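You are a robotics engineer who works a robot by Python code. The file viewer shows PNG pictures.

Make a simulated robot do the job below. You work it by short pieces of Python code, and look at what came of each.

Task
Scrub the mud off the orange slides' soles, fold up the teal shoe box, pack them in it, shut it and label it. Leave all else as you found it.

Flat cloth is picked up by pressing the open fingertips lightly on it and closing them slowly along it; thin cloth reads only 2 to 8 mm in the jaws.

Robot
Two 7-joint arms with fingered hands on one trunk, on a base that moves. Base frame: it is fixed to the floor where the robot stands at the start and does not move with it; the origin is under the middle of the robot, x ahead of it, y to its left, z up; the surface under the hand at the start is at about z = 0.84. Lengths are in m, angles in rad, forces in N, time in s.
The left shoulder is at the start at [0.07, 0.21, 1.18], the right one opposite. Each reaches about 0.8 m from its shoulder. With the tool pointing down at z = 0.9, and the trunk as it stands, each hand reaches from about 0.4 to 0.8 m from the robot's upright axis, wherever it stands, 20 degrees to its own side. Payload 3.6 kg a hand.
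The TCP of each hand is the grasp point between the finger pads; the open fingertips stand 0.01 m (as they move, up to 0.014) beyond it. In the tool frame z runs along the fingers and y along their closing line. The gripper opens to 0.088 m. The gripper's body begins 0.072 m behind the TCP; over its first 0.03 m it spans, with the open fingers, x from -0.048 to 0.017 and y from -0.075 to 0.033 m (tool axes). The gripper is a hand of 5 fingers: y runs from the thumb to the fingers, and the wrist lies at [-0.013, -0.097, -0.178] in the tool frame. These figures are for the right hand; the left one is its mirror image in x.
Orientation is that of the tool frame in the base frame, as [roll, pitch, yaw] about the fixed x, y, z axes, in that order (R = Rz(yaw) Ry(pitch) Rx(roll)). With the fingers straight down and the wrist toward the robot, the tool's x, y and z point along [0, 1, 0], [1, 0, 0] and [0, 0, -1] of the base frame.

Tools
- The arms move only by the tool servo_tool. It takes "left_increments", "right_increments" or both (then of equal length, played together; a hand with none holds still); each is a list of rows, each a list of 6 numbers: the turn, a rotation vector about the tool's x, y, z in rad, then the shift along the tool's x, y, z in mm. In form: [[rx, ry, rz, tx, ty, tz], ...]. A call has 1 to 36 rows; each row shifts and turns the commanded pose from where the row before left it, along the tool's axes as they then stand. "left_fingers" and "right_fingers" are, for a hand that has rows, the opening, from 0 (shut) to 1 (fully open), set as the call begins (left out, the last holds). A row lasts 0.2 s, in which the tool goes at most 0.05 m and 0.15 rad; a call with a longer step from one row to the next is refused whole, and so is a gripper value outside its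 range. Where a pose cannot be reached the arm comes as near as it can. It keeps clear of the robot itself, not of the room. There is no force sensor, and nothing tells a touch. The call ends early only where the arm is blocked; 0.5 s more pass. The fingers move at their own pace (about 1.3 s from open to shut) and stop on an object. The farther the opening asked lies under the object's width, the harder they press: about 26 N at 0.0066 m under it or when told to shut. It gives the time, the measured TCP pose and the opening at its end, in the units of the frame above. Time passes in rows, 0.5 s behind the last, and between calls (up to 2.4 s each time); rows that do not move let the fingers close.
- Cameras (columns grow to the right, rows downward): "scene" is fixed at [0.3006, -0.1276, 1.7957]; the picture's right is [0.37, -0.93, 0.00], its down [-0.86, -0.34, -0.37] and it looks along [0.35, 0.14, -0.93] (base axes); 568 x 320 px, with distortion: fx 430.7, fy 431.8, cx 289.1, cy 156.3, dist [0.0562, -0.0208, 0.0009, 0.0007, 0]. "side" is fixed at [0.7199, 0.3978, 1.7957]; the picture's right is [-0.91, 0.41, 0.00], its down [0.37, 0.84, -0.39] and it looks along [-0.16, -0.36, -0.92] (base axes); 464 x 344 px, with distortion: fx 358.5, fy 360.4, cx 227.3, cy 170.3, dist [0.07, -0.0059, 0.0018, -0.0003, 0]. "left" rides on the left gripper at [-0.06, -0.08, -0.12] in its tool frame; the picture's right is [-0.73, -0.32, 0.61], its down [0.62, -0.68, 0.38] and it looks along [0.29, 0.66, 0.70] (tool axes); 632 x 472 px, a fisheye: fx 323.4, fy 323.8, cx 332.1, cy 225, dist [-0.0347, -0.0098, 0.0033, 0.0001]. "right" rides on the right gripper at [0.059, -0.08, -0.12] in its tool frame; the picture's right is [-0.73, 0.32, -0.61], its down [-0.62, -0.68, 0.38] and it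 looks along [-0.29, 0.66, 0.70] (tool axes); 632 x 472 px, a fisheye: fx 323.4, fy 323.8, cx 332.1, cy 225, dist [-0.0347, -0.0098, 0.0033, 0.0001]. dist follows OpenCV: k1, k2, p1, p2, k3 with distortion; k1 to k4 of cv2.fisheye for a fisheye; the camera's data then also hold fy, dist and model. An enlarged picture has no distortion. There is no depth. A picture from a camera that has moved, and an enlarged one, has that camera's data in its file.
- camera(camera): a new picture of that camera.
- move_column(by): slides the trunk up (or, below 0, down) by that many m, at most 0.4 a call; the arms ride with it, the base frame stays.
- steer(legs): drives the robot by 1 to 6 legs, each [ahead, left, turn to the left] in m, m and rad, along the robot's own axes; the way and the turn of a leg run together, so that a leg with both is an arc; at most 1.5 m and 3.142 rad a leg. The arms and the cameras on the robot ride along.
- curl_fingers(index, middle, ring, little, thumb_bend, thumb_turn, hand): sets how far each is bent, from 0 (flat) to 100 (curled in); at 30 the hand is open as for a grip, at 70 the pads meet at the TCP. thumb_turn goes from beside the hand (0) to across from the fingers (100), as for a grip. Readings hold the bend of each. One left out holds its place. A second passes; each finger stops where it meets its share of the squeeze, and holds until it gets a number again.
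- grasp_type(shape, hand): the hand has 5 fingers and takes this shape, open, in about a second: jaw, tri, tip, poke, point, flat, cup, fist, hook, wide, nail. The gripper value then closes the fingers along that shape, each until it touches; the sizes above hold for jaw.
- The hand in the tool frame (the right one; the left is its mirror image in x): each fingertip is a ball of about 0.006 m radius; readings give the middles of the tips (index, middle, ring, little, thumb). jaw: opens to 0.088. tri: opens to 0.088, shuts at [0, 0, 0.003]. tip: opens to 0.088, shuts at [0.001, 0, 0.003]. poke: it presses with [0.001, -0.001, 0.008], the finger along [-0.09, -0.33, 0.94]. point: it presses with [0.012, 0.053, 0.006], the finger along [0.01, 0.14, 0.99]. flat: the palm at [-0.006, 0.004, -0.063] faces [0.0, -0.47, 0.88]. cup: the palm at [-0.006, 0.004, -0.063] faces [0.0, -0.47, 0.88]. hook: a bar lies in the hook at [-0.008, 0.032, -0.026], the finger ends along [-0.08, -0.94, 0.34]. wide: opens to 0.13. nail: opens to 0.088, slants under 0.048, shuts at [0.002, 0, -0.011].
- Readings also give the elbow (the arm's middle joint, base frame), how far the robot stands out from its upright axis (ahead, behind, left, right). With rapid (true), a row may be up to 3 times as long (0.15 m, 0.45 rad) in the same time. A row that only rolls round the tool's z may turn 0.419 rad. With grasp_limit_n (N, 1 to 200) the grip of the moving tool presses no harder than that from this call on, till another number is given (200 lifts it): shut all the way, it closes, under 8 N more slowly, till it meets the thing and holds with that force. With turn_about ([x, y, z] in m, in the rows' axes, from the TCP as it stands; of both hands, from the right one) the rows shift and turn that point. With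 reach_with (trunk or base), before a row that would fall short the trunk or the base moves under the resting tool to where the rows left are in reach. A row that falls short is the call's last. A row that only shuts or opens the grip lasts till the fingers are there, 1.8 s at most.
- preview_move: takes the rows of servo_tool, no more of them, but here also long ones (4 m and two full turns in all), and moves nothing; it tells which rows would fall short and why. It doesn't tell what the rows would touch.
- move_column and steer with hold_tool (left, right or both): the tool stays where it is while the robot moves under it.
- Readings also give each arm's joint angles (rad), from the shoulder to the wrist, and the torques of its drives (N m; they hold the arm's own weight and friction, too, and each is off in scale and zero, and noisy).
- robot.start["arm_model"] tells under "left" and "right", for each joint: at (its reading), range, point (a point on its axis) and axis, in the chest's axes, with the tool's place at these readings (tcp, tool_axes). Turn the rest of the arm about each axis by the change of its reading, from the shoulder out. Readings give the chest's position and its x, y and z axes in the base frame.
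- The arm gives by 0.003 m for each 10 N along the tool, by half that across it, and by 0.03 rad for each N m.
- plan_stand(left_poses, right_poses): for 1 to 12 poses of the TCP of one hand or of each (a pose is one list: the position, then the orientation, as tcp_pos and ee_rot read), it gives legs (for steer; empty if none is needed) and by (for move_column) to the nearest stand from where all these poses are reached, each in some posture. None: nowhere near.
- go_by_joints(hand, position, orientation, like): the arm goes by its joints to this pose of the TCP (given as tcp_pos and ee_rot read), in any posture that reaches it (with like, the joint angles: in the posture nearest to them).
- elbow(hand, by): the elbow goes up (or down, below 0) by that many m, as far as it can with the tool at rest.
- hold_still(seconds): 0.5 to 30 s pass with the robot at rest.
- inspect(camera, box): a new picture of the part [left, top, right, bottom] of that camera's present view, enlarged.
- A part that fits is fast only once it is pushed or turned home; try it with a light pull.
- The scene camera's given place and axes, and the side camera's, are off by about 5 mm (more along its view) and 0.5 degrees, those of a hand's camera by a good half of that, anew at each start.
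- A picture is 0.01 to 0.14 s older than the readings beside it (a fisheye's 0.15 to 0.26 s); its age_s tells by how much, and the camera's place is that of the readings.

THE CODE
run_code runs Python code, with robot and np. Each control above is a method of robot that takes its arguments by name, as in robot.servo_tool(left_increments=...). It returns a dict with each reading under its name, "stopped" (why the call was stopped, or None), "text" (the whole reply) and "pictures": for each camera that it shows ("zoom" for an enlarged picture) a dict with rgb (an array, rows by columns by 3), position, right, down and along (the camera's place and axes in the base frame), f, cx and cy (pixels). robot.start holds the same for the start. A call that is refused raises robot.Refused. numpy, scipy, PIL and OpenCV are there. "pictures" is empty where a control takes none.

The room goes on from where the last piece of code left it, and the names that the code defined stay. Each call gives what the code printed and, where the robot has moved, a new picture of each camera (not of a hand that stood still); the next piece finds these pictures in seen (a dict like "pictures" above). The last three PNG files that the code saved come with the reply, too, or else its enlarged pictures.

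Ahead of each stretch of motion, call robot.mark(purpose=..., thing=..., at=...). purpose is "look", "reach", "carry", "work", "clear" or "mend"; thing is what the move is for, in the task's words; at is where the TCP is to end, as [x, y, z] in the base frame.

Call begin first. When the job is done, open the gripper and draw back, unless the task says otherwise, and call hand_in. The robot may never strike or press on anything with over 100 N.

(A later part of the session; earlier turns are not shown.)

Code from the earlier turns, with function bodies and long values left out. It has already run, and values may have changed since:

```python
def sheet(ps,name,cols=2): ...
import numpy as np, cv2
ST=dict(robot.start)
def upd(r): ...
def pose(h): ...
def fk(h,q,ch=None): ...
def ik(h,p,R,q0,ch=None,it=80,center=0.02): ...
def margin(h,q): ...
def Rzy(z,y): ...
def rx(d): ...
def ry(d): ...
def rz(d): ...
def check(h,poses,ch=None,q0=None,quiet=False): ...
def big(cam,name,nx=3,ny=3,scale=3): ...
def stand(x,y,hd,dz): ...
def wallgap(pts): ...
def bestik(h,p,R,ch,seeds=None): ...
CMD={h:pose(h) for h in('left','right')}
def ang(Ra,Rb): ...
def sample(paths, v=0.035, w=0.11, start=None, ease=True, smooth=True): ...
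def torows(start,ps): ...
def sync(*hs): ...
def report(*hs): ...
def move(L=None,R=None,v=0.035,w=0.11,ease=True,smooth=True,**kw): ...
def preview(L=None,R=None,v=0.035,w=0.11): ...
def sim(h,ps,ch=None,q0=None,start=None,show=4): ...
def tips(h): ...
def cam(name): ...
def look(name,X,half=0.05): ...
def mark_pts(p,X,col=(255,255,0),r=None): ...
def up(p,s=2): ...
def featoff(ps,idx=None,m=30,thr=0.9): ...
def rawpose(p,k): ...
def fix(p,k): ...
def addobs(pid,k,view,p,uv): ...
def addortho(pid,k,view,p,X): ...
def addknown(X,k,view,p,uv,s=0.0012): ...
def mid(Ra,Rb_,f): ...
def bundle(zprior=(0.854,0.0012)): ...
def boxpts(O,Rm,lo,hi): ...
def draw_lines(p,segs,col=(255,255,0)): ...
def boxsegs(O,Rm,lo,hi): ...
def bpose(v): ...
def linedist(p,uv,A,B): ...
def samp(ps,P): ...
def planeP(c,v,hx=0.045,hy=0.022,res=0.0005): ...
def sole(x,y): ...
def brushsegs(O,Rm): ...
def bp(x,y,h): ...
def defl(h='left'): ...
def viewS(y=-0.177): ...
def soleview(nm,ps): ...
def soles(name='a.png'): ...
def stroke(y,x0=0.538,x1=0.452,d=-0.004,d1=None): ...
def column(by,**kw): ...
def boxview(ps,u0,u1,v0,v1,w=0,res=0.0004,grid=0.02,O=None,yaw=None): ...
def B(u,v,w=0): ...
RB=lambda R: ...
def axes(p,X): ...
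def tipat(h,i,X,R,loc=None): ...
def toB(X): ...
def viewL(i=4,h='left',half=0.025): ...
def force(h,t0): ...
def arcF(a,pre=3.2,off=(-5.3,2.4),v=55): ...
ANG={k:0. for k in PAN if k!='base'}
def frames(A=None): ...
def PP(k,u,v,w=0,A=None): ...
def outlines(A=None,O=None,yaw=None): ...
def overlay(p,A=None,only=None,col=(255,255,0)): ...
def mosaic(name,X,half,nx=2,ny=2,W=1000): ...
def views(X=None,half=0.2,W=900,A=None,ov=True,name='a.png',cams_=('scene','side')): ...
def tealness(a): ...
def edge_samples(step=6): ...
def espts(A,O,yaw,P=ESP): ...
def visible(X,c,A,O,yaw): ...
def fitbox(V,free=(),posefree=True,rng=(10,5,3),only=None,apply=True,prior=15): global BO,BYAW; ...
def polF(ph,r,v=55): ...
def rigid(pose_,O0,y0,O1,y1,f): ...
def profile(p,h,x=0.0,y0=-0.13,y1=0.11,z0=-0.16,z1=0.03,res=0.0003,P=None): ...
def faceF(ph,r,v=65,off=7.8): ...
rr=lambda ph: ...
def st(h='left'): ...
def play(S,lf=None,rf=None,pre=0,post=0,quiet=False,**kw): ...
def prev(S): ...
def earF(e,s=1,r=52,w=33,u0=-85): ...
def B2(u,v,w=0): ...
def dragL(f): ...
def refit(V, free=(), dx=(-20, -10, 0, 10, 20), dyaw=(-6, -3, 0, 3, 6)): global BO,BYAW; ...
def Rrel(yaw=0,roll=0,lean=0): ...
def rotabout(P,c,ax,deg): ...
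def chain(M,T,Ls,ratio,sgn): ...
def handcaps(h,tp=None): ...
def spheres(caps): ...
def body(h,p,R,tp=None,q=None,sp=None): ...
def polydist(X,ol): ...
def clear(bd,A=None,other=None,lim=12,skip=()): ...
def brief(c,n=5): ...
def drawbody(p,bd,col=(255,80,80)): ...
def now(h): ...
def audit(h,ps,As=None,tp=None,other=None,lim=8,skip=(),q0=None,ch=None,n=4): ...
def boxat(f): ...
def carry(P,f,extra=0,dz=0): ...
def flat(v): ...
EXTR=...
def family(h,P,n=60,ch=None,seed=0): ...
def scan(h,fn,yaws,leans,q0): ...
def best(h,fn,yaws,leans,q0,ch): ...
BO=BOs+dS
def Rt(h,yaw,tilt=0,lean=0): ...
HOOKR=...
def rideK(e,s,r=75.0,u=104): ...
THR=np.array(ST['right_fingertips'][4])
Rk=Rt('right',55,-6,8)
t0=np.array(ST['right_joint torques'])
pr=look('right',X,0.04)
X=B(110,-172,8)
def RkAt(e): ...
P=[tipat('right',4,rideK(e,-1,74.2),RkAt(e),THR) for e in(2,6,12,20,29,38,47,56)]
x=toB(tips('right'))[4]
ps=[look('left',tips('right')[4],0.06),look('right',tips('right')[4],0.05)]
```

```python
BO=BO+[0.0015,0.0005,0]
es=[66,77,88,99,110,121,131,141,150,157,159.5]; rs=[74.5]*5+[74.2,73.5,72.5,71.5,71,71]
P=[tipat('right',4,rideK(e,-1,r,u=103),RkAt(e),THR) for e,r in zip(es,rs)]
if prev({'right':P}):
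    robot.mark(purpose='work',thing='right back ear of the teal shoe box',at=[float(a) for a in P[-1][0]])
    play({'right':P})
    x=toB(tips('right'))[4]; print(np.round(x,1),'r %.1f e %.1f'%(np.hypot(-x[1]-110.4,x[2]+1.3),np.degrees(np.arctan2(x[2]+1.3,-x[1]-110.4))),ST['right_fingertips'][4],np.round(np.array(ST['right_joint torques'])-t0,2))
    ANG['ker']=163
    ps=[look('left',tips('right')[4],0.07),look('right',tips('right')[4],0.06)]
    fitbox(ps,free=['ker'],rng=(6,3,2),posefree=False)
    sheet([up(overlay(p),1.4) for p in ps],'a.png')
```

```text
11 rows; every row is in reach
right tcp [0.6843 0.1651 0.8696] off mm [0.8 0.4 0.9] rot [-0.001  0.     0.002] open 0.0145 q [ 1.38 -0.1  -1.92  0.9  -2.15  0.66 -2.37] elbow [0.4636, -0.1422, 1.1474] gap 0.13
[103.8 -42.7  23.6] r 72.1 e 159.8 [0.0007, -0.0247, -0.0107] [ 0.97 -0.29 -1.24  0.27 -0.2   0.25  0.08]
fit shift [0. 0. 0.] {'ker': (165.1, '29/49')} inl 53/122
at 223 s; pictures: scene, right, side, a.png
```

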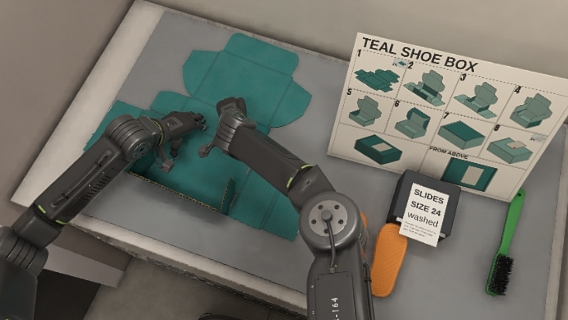

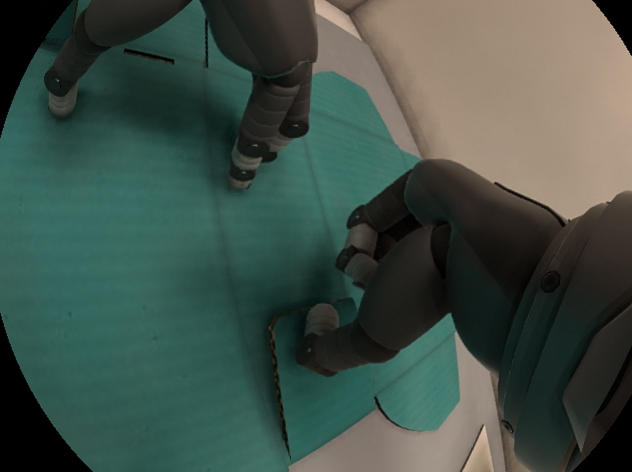

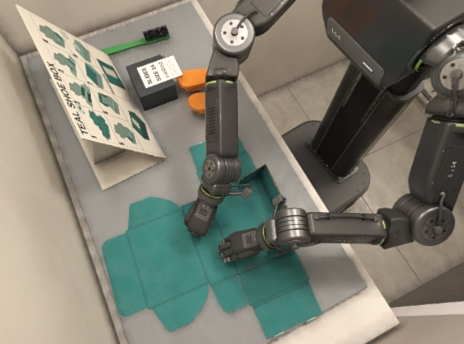

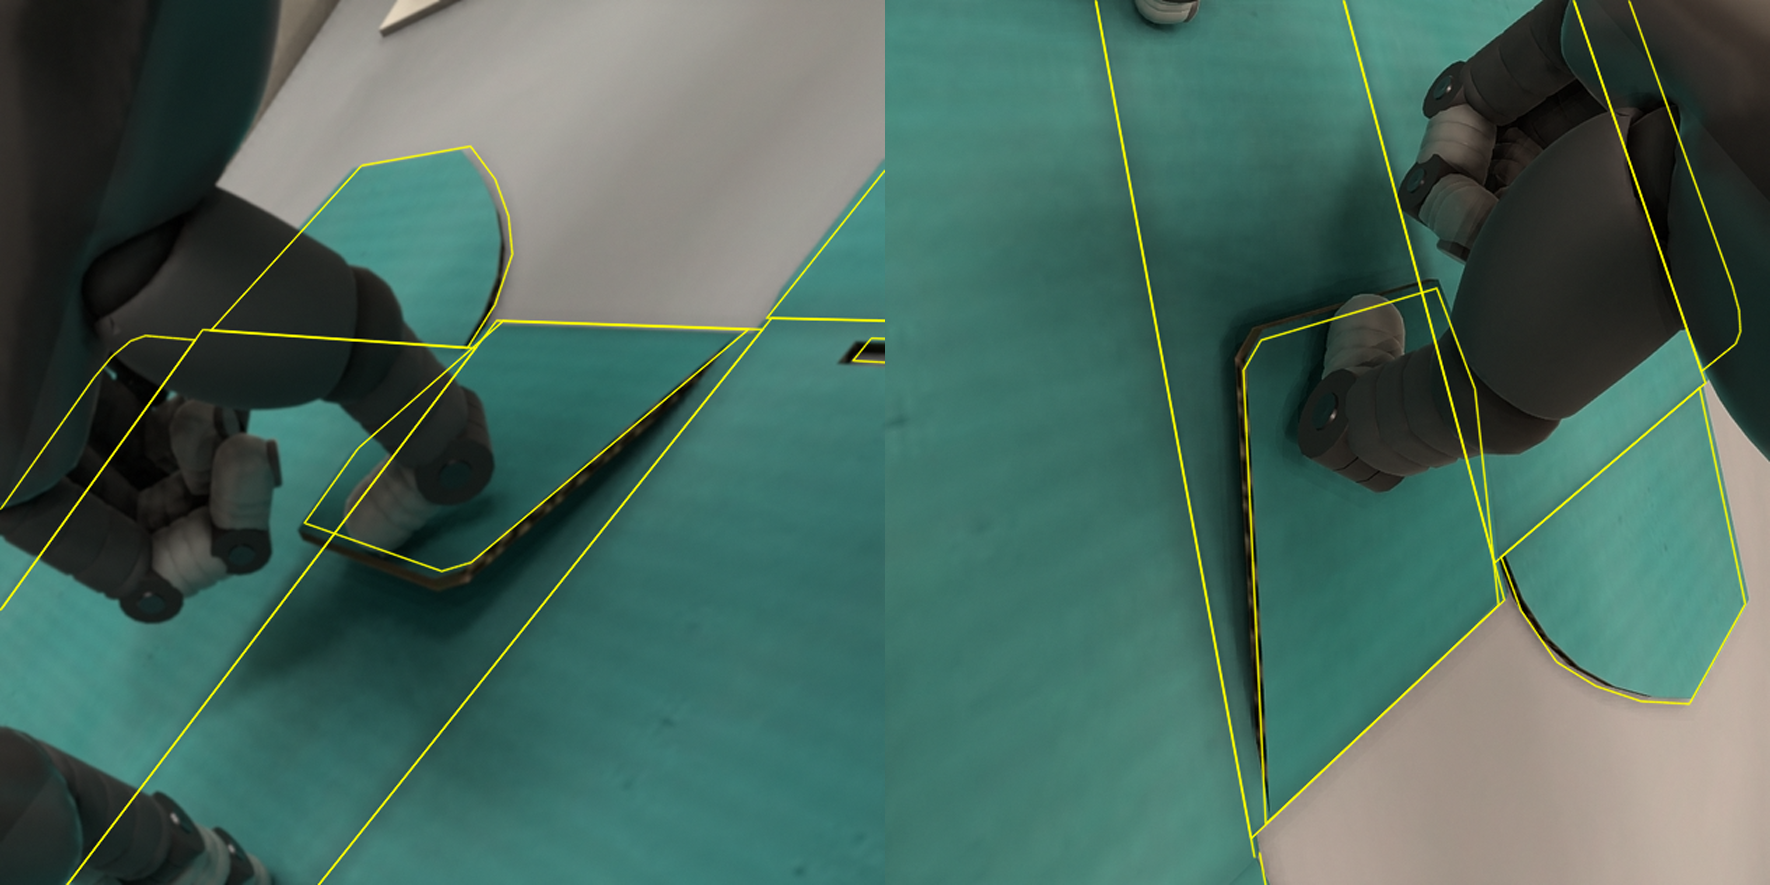

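```python
def rideI(sg,s,r=73.5,u=8,off=0,O=0):
    a=np.radians(sg); d=np.array([76+6.3*np.cos(a/2)+r*np.cos(a)+off*np.sin(a),6.3*np.sin(a/2)+r*np.sin(a)-off*np.cos(a)]); o=np.radians(O)
    return B(u,s*(113+d[0]*np.cos(o)-d[1]*np.sin(o)),-1.3+d[0]*np.sin(o)+d[1]*np.cos(o))
ANG['ker']=90
def RiAt(sg): f=np.clip(sg/160,0,1); return Rt('right',68+4*f,-3+12*f,3+5*f)
sgs=[3,45,90,120,140,155,170]
audit('right',[tipat('right',4,rideI(sg,-1,u=10),RiAt(sg),THR) for sg in sgs],[dict(Sr=min(sg+4,178)/2*(sg>5),Ir=min(sg+4,178)/2*(sg>5)) for sg in sgs],tp=HOOKR,other=now('left'),lim=15,skip=[('thumb3','Ir')])
back=[tipat('right',4,rideK(e,-1,70,u=103),RkAt(e),THR) for e in(140,120,100,80)]
go=[tipat('right',4,B(85,-160,70),mid(RkAt(80),RiAt(0),0.3),THR),tipat('right',4,B(22,-272,32),RiAt(0),THR),tipat('right',4,B(10,-280,9),RiAt(0),THR)]
S=sample({'right':back+go},v=[0.024]*4+[0.035,0.035,0.016])
if prev(S):
    robot.mark(purpose='reach',thing='right side wall of the teal shoe box',at=[float(a) for a in go[-1][0]]); play(S,post=1)
    V=views(B(20,-80,20),0.26,W=900); refit(V,free=['F','fer','ker'],dx=(-3,0,3),dyaw=(-1,0,1)); sheet([overlay(p) for p in V],'a.png'); print(np.round(toB(tips('right'))[4],1),ST['right_fingertips'][4])
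```

```text
0 [  20. -246.  -10.] e0.000 m0.35 [-2.1  0.4 -2.6] thumb3/mat:-1.8 thumb2/mat:2.9 index2/Ir:8.6 thumb2/Ir:8.8
1 [  20. -223.   42.] e0.000 m0.39 [-2.1  0.4 -2.6] thumb2/Ir:9 ring2/Ir:13.5 ring3/Ir:14
2 [  20. -169.   67.] e0.000 m0.49 [-2.2  0.5 -2.5] thumb2/Ir:10.3 ring2/Ir:14.9
3 [  20. -131.   59.] e0.000 m0.54 [-2.3  0.5 -2.4] thumb2/Ir:8.7
4 [  20. -110.   44.] e0.000 m0.53 [-2.3  0.5 -2.4] thumb2/Ir:5.2
5 [ 20. -99.  28.] e0.000 m0.46 [-2.4  0.5 -2.4] thumb2/Ir:1.6
6 [ 20. -92.  10.] e0.000 m0.41 [-2.4  0.5 -2.4] thumb2/Ir:-2.3 thumb3/Or:11.2 palm/fer:11.5 thumb3/base:11.7
12 rows; every row is in reach
right tcp [ 0.5747 -0.0635  0.853 ] off mm [ 1.4 -1.3  2.1] rot [ 0.001 -0.     0.001] open 0.0145 q [ 1.44  0.73 -1.98  1.82 -2.05  0.56 -2.83] elbow [0.4456, -0.3877, 1.1731] gap 0.13
fit shift [-0.09  0.08  0.14] {'F': (82.4, '19/19'), 'fer': (101.6, '31/62'), 'ker': (94.6, '45/60')} inl 451/530
[0.5619 0.1956 0.8548] -1.79
[  10.6 -280.5   10.1] [0.0007, -0.0247, -0.0107]
at 230 s; pictures: scene, right, side, a.png
```

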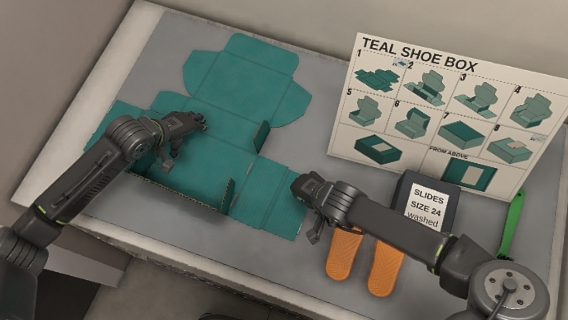

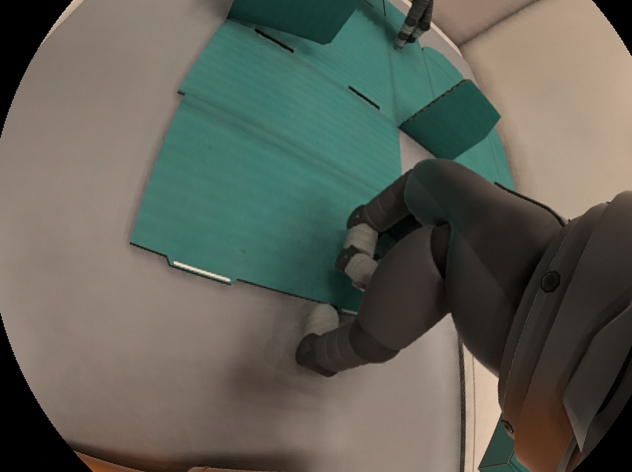

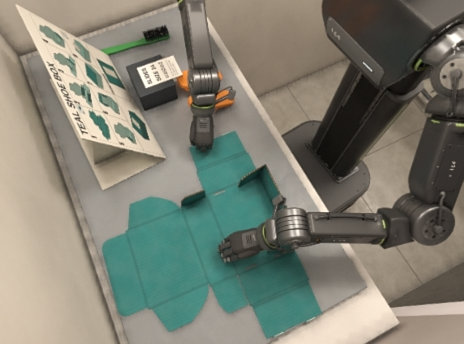

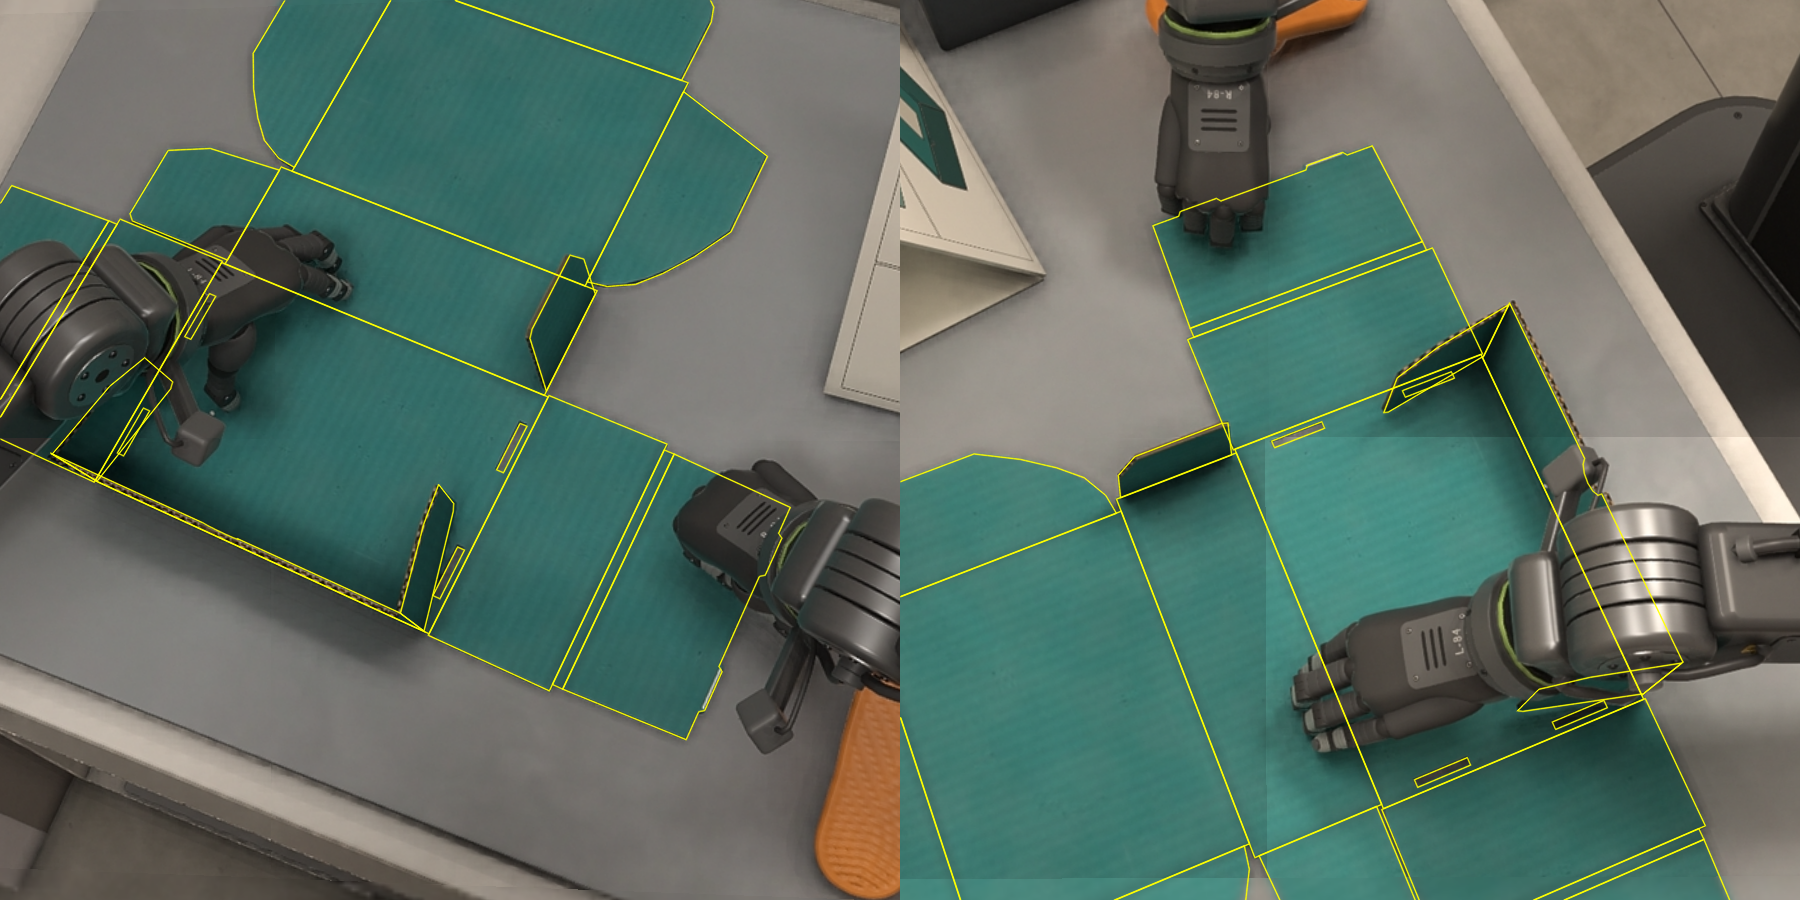

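```python
THR=np.array([0.0007,-0.025,-0.011]); t0=np.array(ST['right_joint torques'])
P=[tipat('right',4,B(10,v_,w_),RiAt(0),THR) for v_,w_ in((-278,4),(-277,1.4),(-273,1.4),(-268.4,1.4),(-268.0,1.4))]
P+=[tipat('right',4,rideI(sg,-1,72.6,u=10),RiAt(sg),THR) for sg in(5,11,19,28,37,46,55)]
robot.mark(purpose='work',thing='right inner wall of the teal shoe box',at=[float(a) for a in P[-1][0]])
play({'right':P})
x=toB(tips('right'))[4]; print(np.round(x,1),np.round(toB(rideI(55,-1,78.5,u=10)),1),ST['right_fingertips'][4],np.round(np.array(ST['right_joint torques'])-t0,2))
ANG.update(Sr=27,Ir=27)
V=views(B(20,-130,20),0.2,W=900); pr=look('right',B(-20,-215,20),0.1); fitbox(V+[pr],free=['Or','Sr','Ir'],rng=(8,4,2)); sheet([overlay(p) for p in V]+[up(overlay(pr),1.42)],'a.png',cols=3)
```

```text
right tcp [ 0.5763 -0.02    0.9101] off mm [ 1.2 -2.4  5.1] rot [-0.006  0.003  0.006] open 0.0162 q [ 1.51  0.68 -1.9   1.87 -2.04  0.62 -2.78] elbow [0.4582, -0.3706, 1.1892] gap 0.18
[  10.2 -241.2   66. ] [  10.  -239.6   65.9] [0.0002, -0.0282, -0.0111] [-3.47 -2.37 -0.11 -0.11 -0.13 -1.4   0.08]
fit shift [ 0.48  2.09 -0.38] {'Or': (-0.0, '61/63'), 'Sr': (22.2, '5/5'), 'Ir': (34.4, '88/90')} inl 419/544
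at 238 s; pictures: scene, right, side
```

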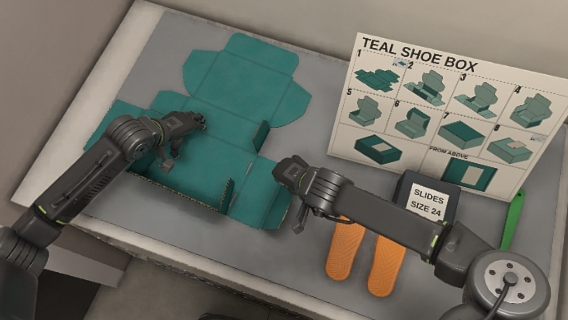

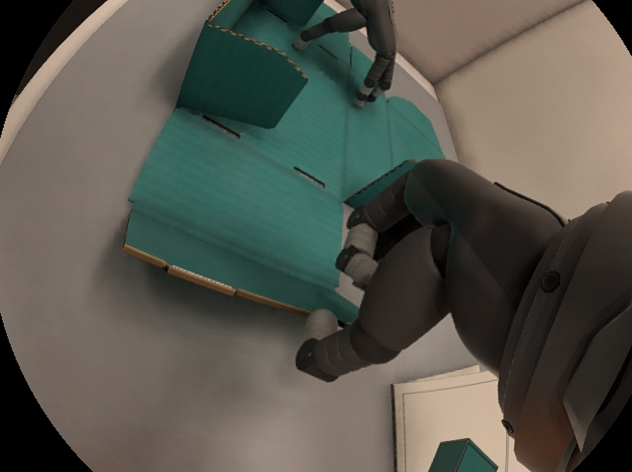

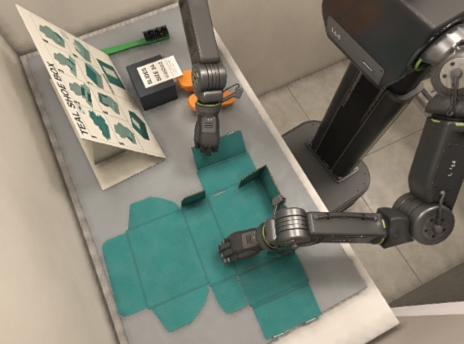

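```python
def RiAt(sg): f=np.clip(sg/160,0,1); return Rt('right',68+2*f,-3+np.interp(sg,[0,55,160],[0,4.1,4]),3+7*f)
sgs=[65,76,87,98,109,120,131,142,152,161,167,169.5]; rs=[74,74.3,74.5,74.5,74.2,73.6,72.6,71.4,70.2,69,68.3,68]
P=[tipat('right',4,rideI(sg,-1,r,u=10),RiAt(sg),THR) for sg,r in zip(sgs,rs)]
if prev({'right':P}):
    robot.mark(purpose='work',thing='right inner wall of the teal shoe box',at=[float(a) for a in P[-1][0]])
    play({'right':P})
    x=toB(tips('right'))[4]; print(np.round(x,1),ST['right_fingertips'][4],np.round(np.array(ST['right_joint torques'])-t0,2))
    ANG.update(Sr=88,Ir=87)
    pr=look('right',B(-30,-160,10),0.08); pl=look('left',B(0,-140,10),0.09); fitbox([pr,pl],free=['Or','Sr','Ir'],rng=(5,3,2),posefree=False); sheet([up(overlay(p),1.42) for p in(pr,pl)],'a.png')
```

```text
12 rows; every row is in reach
right tcp [0.5801 0.0978 0.863 ] off mm [0.9 0.3 1.6] rot [ 0.003  0.003 -0.001] open 0.0148 q [ 1.36  0.3  -1.86  1.58 -2.31  0.7  -2.56] elbow [0.4769, -0.2604, 1.1419] gap 0.13
[  10.2 -122.3   18.7] [0.0007, -0.0254, -0.0113] [ 1.1  -0.92  0.88 -0.5  -0.26 -0.02 -0.01]
fit shift [0. 0. 0.] {'Or': (-4.4, '13/14'), 'Sr': (94.5, '0/0'), 'Ir': (79.5, '13/21')} inl 84/144
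at 243 s; pictures: scene, right, side, a.png
```

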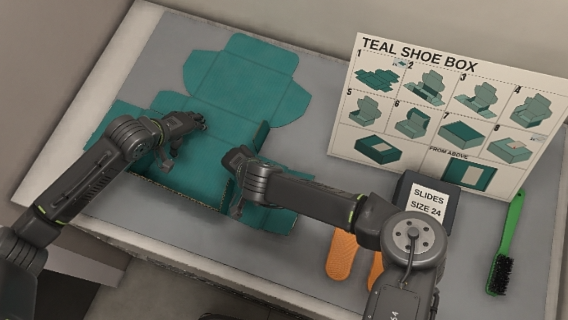

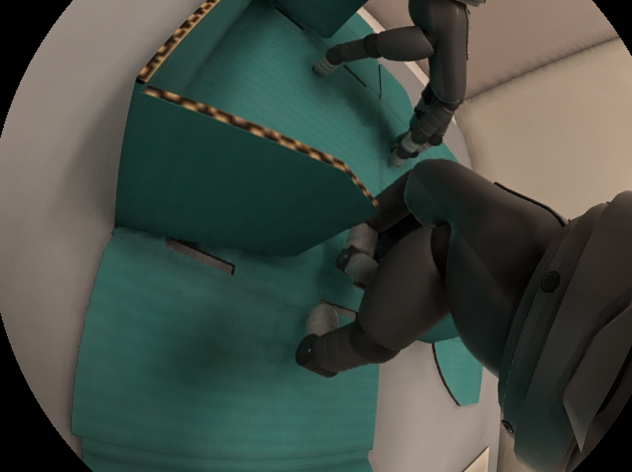

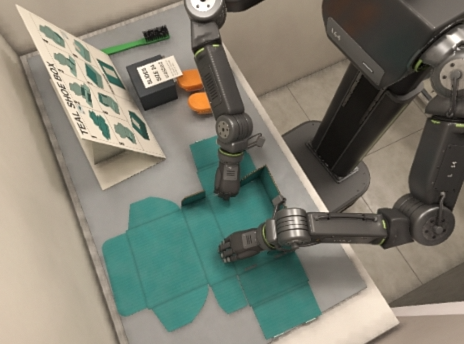

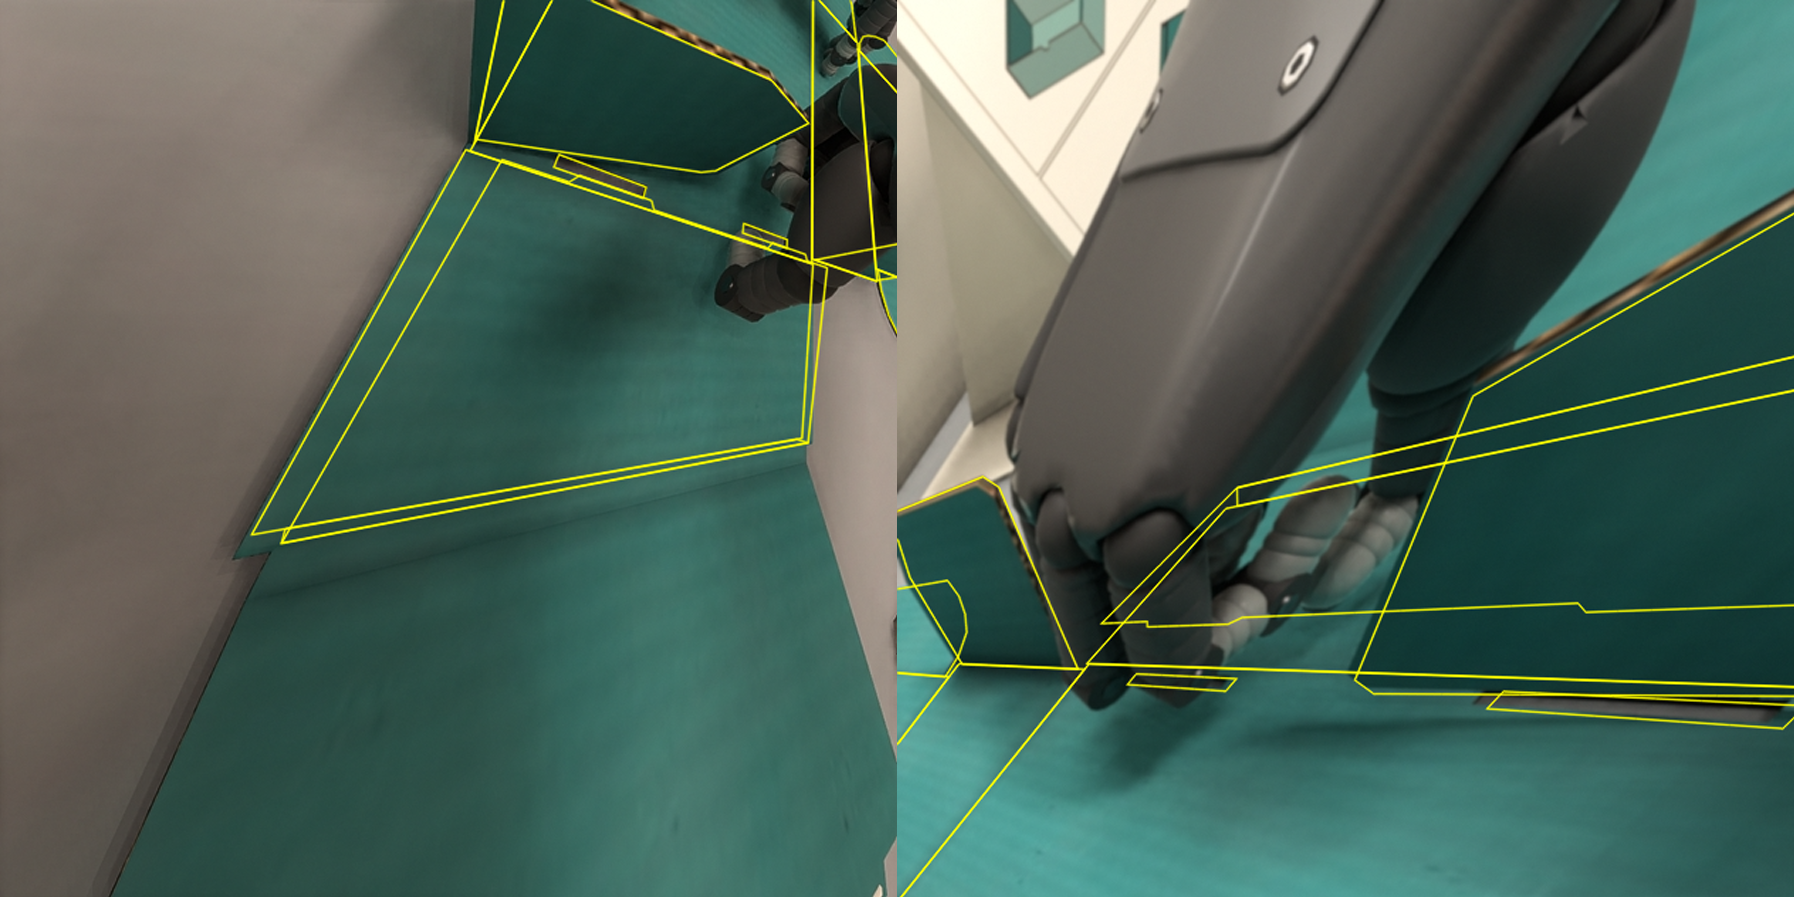

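```python
V=views(B(0,-190,20),0.16,W=900)
res=[]
for sg in(20,30,40,50):
    ANG.update(Or=0,Sr=sg/2,Ir=sg/2); fitbox(V+[pr],free=['Or','Ir'],rng=(6,3,2),posefree=False)
sheet([overlay(p) for p in V],'a.png'); print(brief(clear(now('right'),lim=40)))
```

```text
fit shift [ 0. -0.  0.] {'Or': (-0.4, '52/63'), 'Ir': (21.4, '64/72')} inl 263/339
fit shift [ 0. -0.  0.] {'Or': (-0.6, '60/63'), 'Ir': (16.4, '64/72')} inl 271/339
fit shift [ 0. -0.  0.] {'Or': (-0.7, '61/63'), 'Ir': (11.4, '62/72')} inl 263/339
fit shift [ 0. -0.  0.] {'Or': (-0.8, '61/63'), 'Ir': (6.4, '55/71')} inl 256/338
thumb0/fer:12 palm/fer:12.1 thumb3/Or:12.4 index3/fer:13.2 index2/fer:13.6
at 247 s; pictures: a.png
```

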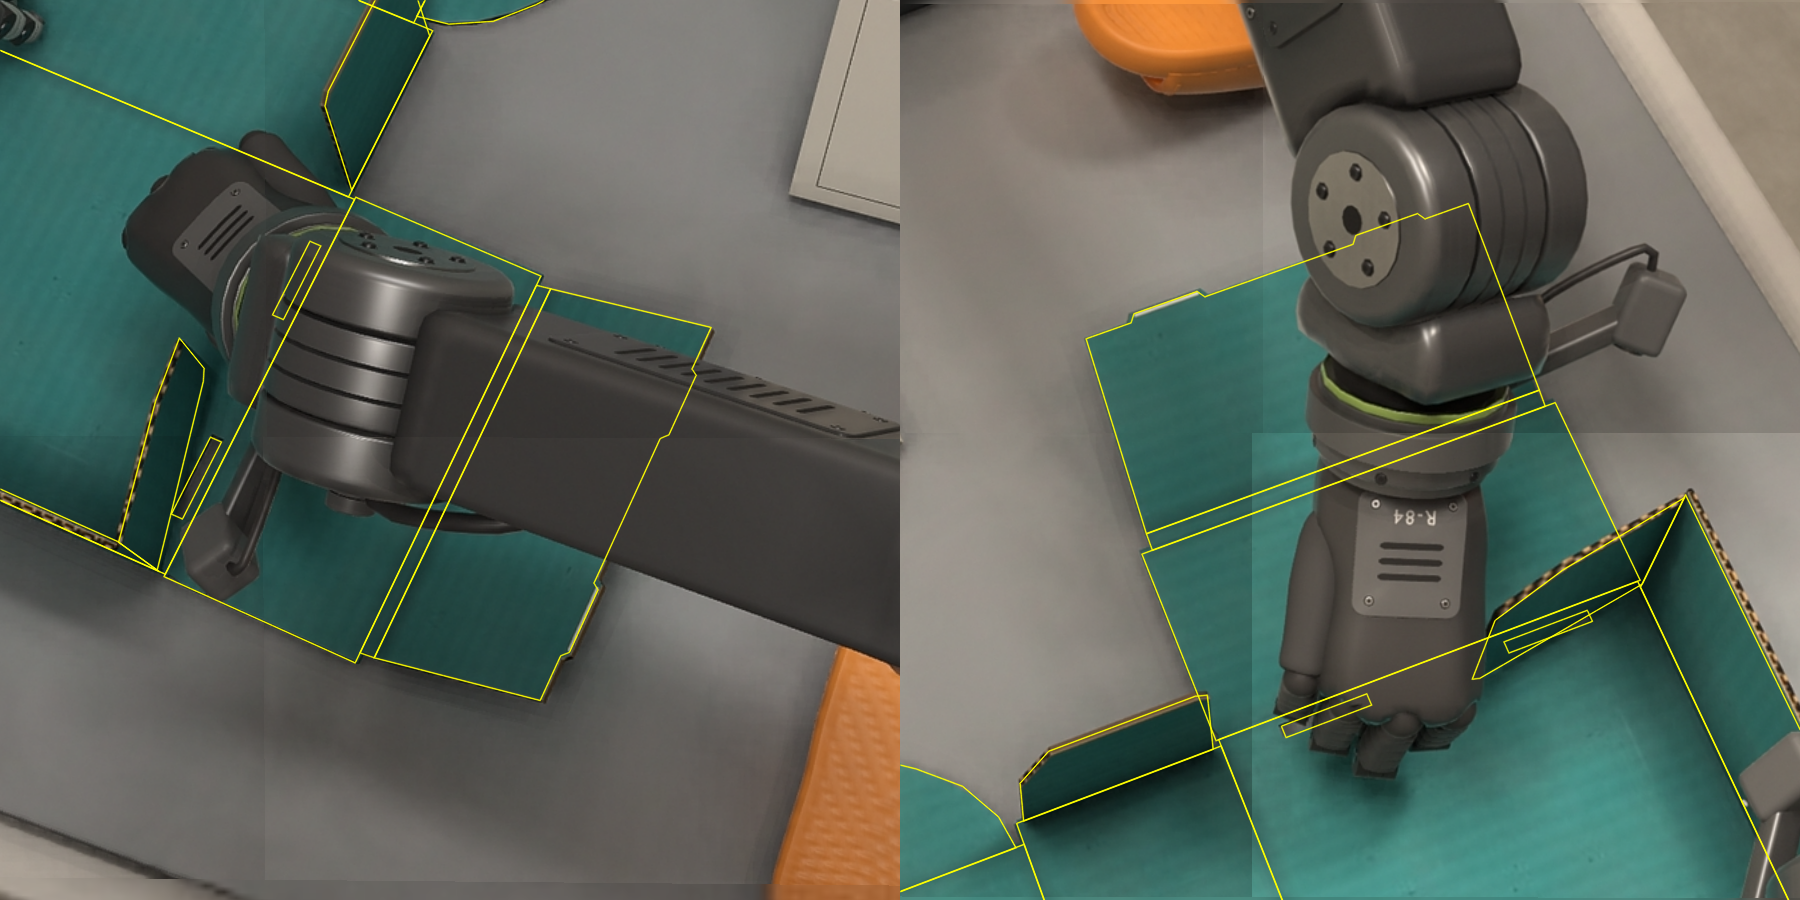

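```python
ANG.update(Or=0,Sr=13,Ir=18.3)
def RiAt(sg): return Rt('right',78,np.interp(sg,[30,90,170],[13,6,2]),12)
go=[tipat('right',4,B(12,-150,58),mid(CMD['right'][1],RiAt(30),0.4),THR),tipat('right',4,B(10,-255,58),RiAt(30),THR),tipat('right',4,B(10,-272,42),RiAt(30),THR),tipat('right',4,B(10,-267,27),RiAt(30),THR)]
sgs=np.array([30,38,47,57,68,80,92,104,116,128,140,152,163,171,175]); rs=np.interp(sgs,[30,60,100,140,175],[67,66,61,56,54])
P=[tipat('right',4,rideI(sg,-1,r,u=10,off=7.3),RiAt(sg),THR) for sg,r in zip(sgs,rs)]
audit('right',go+P[::2],[{}]*4+[dict(Sr=sg/2,Ir=sg/2) for sg in sgs[::2]],tp=HOOKR,other=now('left'),lim=8)
S={'right':sample({'right':go},v=[0.03,0.035,0.02,0.012])['right']+P[:7]}
if prev({'right':S['right']+P[7:]}):
    robot.mark(purpose='mend',thing='right inner wall of the teal shoe box',at=[float(a) for a in P[-1][0]]); play(S)
    ANG.update(Or=5,Sr=44,Ir=44)
    V=views(B(0,-190,20),0.16,W=900); pr=look('right',B(-20,-195,30),0.09); fitbox(V+[pr],free=['Or','Ir'],rng=(10,5,2),posefree=False); sheet([overlay(p) for p in V]+[up(overlay(pr),1.42)],'a.png',cols=3)
```

```text
0 [  22. -125.   49.] e0.000 m0.51 [-2.3  0.6 -2.5] 
1 [  18. -229.   53.] e0.000 m0.38 [-2.5  0.3 -2.6] 
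2 [  18. -246.   37.] e0.000 m0.36 [-2.5  0.3 -2.6] thumb3/Ir:6.7
3 [  18. -241.   22.] e0.000 m0.33 [-2.5  0.3 -2.6] thumb3/Ir:6.5
4 [  18. -231.   22.] e0.000 m0.33 [-2.5  0.3 -2.6] thumb3/Ir:-0.7 thumb2/Ir:5.6
5 [  18. -220.   39.] e0.000 m0.38 [-2.5  0.4 -2.6] thumb3/Ir:-0.9 thumb2/Ir:7.4
6 [  18. -200.   52.] e0.000 m0.45 [-2.4  0.4 -2.6] thumb3/Ir:-1.2
7 [  18. -173.   57.] e0.000 m0.48 [-2.3  0.5 -2.5] thumb3/Ir:-1.7
8 [  18. -148.   51.] e0.000 m0.48 [-2.3  0.5 -2.5] thumb3/Ir:-2.1 ring2/Ir:5.7 ring3/Ir:6.2
9 [  18. -128.   37.] e0.000 m0.47 [-2.3  0.5 -2.5] thumb3/Ir:-2.6 index2/Ir:7 middle2/Ir:7.3 index3/Ir:7.5
10 [  18. -115.   18.] e0.000 m0.46 [-2.3  0.5 -2.5] thumb3/Ir:-2.8 thumb2/Ir:4.6
11 [  18. -111.    7.] e0.000 m0.46 [-2.3  0.5 -2.5] thumb3/Ir:-2.9 palm/fer:1.7 thumb2/Ir:1.7
24 rows; every row is in reach
right tcp [0.5737 0.0232 0.9147] off mm [ 0.1 -0.7  2.9] rot [-0.003  0.001  0.003] open 0.0149 q [ 1.49  0.6  -1.91  1.87 -2.28  0.55 -2.71] elbow [0.4648, -0.3496, 1.1848] gap 0.17
fit shift [-0.  0. -0.] {'Or': (5.0, '34/45'), 'Ir': (40.9, '65/79')} inl 343/472
at 257 s; pictures: scene, right, side
```

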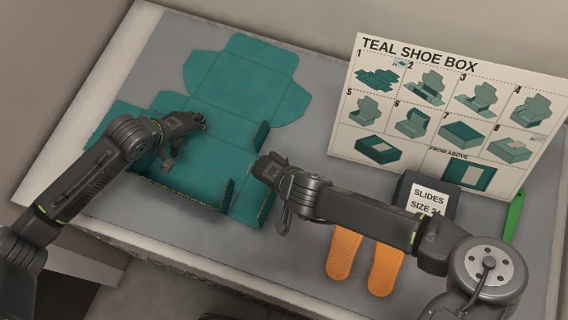

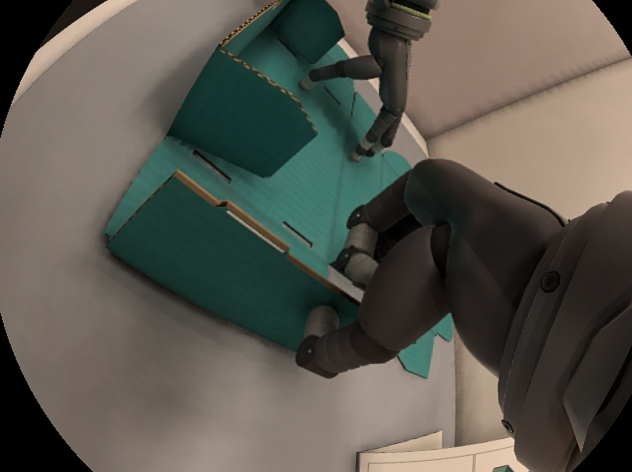

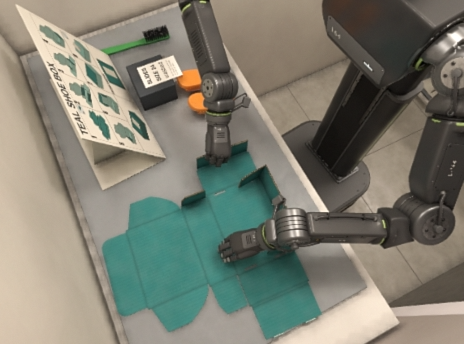

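```python
P=[tipat('right',4,rideI(sg,-1,r,u=np.interp(sg,[92,160],[10,15]),off=7.8),RiAt(sg),THR) for sg,r in zip(sgs[7:],rs[7:])]
robot.mark(purpose='work',thing='right inner wall of the teal shoe box',at=[float(a) for a in P[-1][0]]); play({'right':P})
x=toB(tips('right'))[4]; print(np.round(x,1),ST['right_fingertips'][4],np.round(np.array(ST['right_joint torques'])-t0,2))
ANG.update(Or=0,Sr=88,Ir=87)
pr=look('right',B(-30,-160,10),0.08); pl=look('left',B(0,-140,10),0.09); sheet([up(overlay(p),1.42) for p in(pr,pl)],'a.png')
```

```text
right tcp [0.5818 0.0844 0.8645] off mm [ 1.  -1.   2.5] rot [-0.001 -0.002  0.005] open 0.0146 q [ 1.4   0.34 -1.92  1.6  -2.26  0.57 -2.71] elbow [0.4808, -0.2713, 1.1535] gap 0.13
[  15.4 -136.6   20.6] [0.0007, -0.0249, -0.0122] [-0.2  -0.61 -0.17 -0.82 -0.17 -0.05  0.  ]
at 260 s; pictures: scene, right, side, a.png
```

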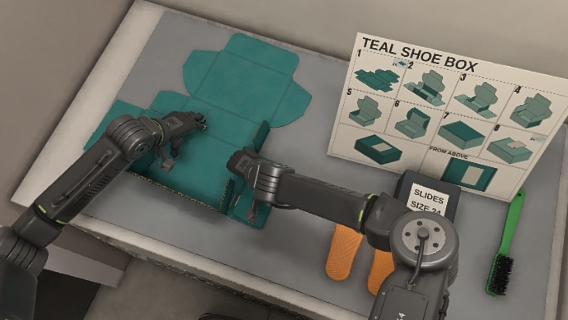

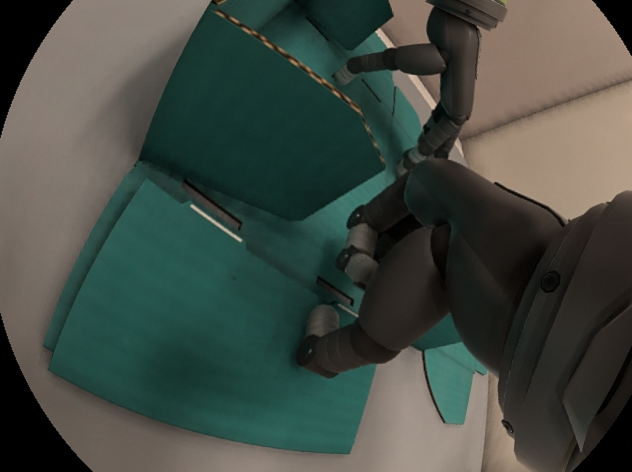

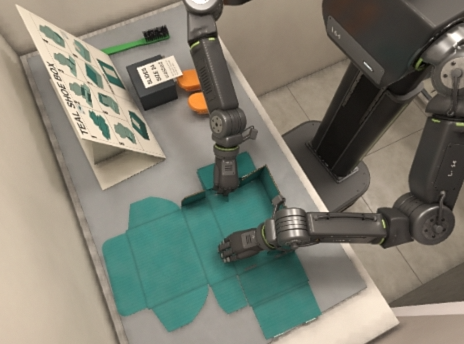

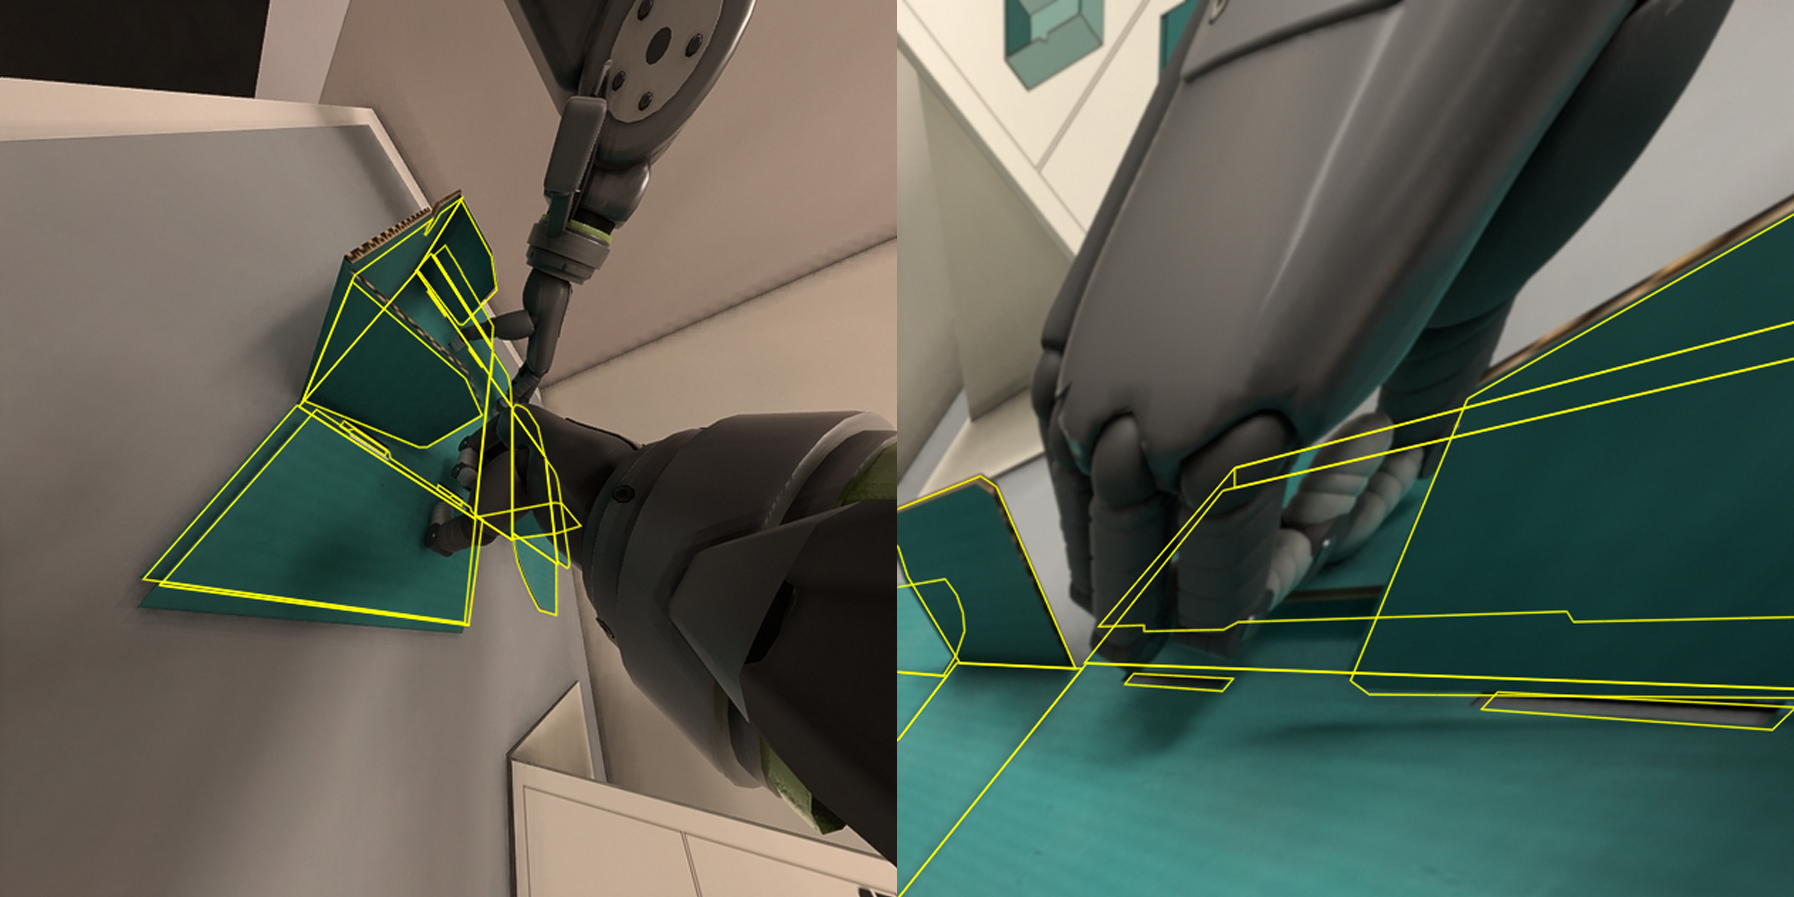

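```python
RO=Rt('right',72,-16,4)
back=[tipat('right',4,rideI(sg,-1,r,u=14,off=7.8),RiAt(sg),THR) for sg,r in((160,55),(140,57),(120,59),(100,61),(82,62))]
go=[tipat('right',4,B(0,-262,66),mid(RiAt(82),RO,0.6),THR),tipat('right',1,B(10,-216,45),RO,EXTR[1])]
S=sample({'right':back+go},v=[0.02]*5+[0.035,0.035])
if prev(S):
    robot.mark(purpose='reach',thing='right outer wall of the teal shoe box',at=[float(a) for a in go[-1][0]]); play(S)
    ANG.update(Or=0,Sr=44,Ir=44)
    V=views(B(0,-170,20),0.18,W=900); pr=look('right',B(-20,-195,30),0.07); fitbox(V+[pr],free=['Or','Sr','Ir'],rng=(10,5,2)); sheet([overlay(p) for p in V]+[up(overlay(pr),1.42)],'a.png',cols=3)
    print(brief(clear(body('right',*pose('right'),tp=EXTR),lim=30)))
```

```text
10 rows; every row is in reach
right tcp [ 0.5321 -0.0921  0.9085] off mm [1.9 0.3 3. ] rot [0.003 0.    0.   ] open 0.0146 q [ 1.7   0.74 -2.09  2.01 -1.85  0.79 -2.86] elbow [0.4461, -0.3904, 1.2331] gap 0.18
fit shift [-0.33 -0.52  0.05] {'Or': (1.4, '53/60'), 'Sr': (-42.6, '4/5'), 'Ir': (114.0, '87/91')} inl 326/406
index3/Ir:-6.5 index2/Ir:-4.1 middle2/Ir:-4.1 middle3/Ir:-3.6 index1/Ir:10.2
at 269 s; pictures: scene, right, side
```

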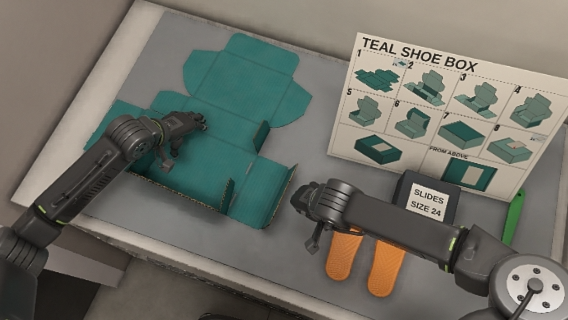

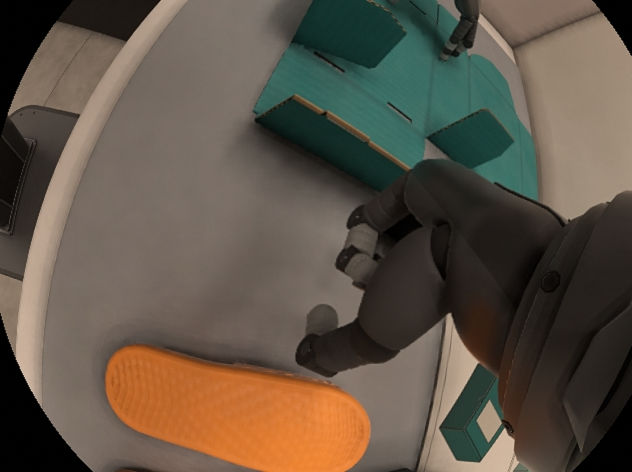

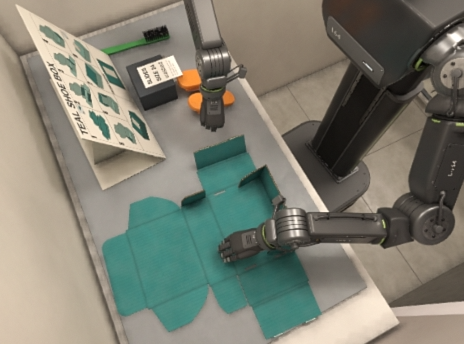

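```python
def fitside(V,s='r',sg0=(70,85,100),O0=None,show=True):
    best=None
    for sg in sg0:
        ANG.update({'S'+s:sg/2,'I'+s:sg/2}); 
        if O0 is not None: ANG['O'+s]=O0
        for k in range(2):
            fitbox(V,free=['O'+s,'I'+s],rng=(6,3,2) if k==0 else (2.5,),posefree=False,only=['O'+s,'S'+s,'I'+s]); t=ANG['S'+s]+ANG['I'+s]; ANG.update({'S'+s:t/2,'I'+s:t/2})
        print(sg,'->',round(ANG['O'+s],1),round(t,1))
fitside(V+[pr],sg0=(75,),O0=0)
sheet([overlay(p) for p in V]+[up(overlay(pr),1.42)],'a.png',cols=2)
```

```text
fit shift [0. 0. 0.] {'Or': (-3.4, '50/61'), 'Ir': (39.4, '79/87')} inl 132/152
fit shift [ 0. -0.  0.] {'Or': (-3.3, '50/61'), 'Ir': (38.7, '100/112')} inl 153/177
75 -> -3.3 77.1
at 269 s; pictures: a.png
```

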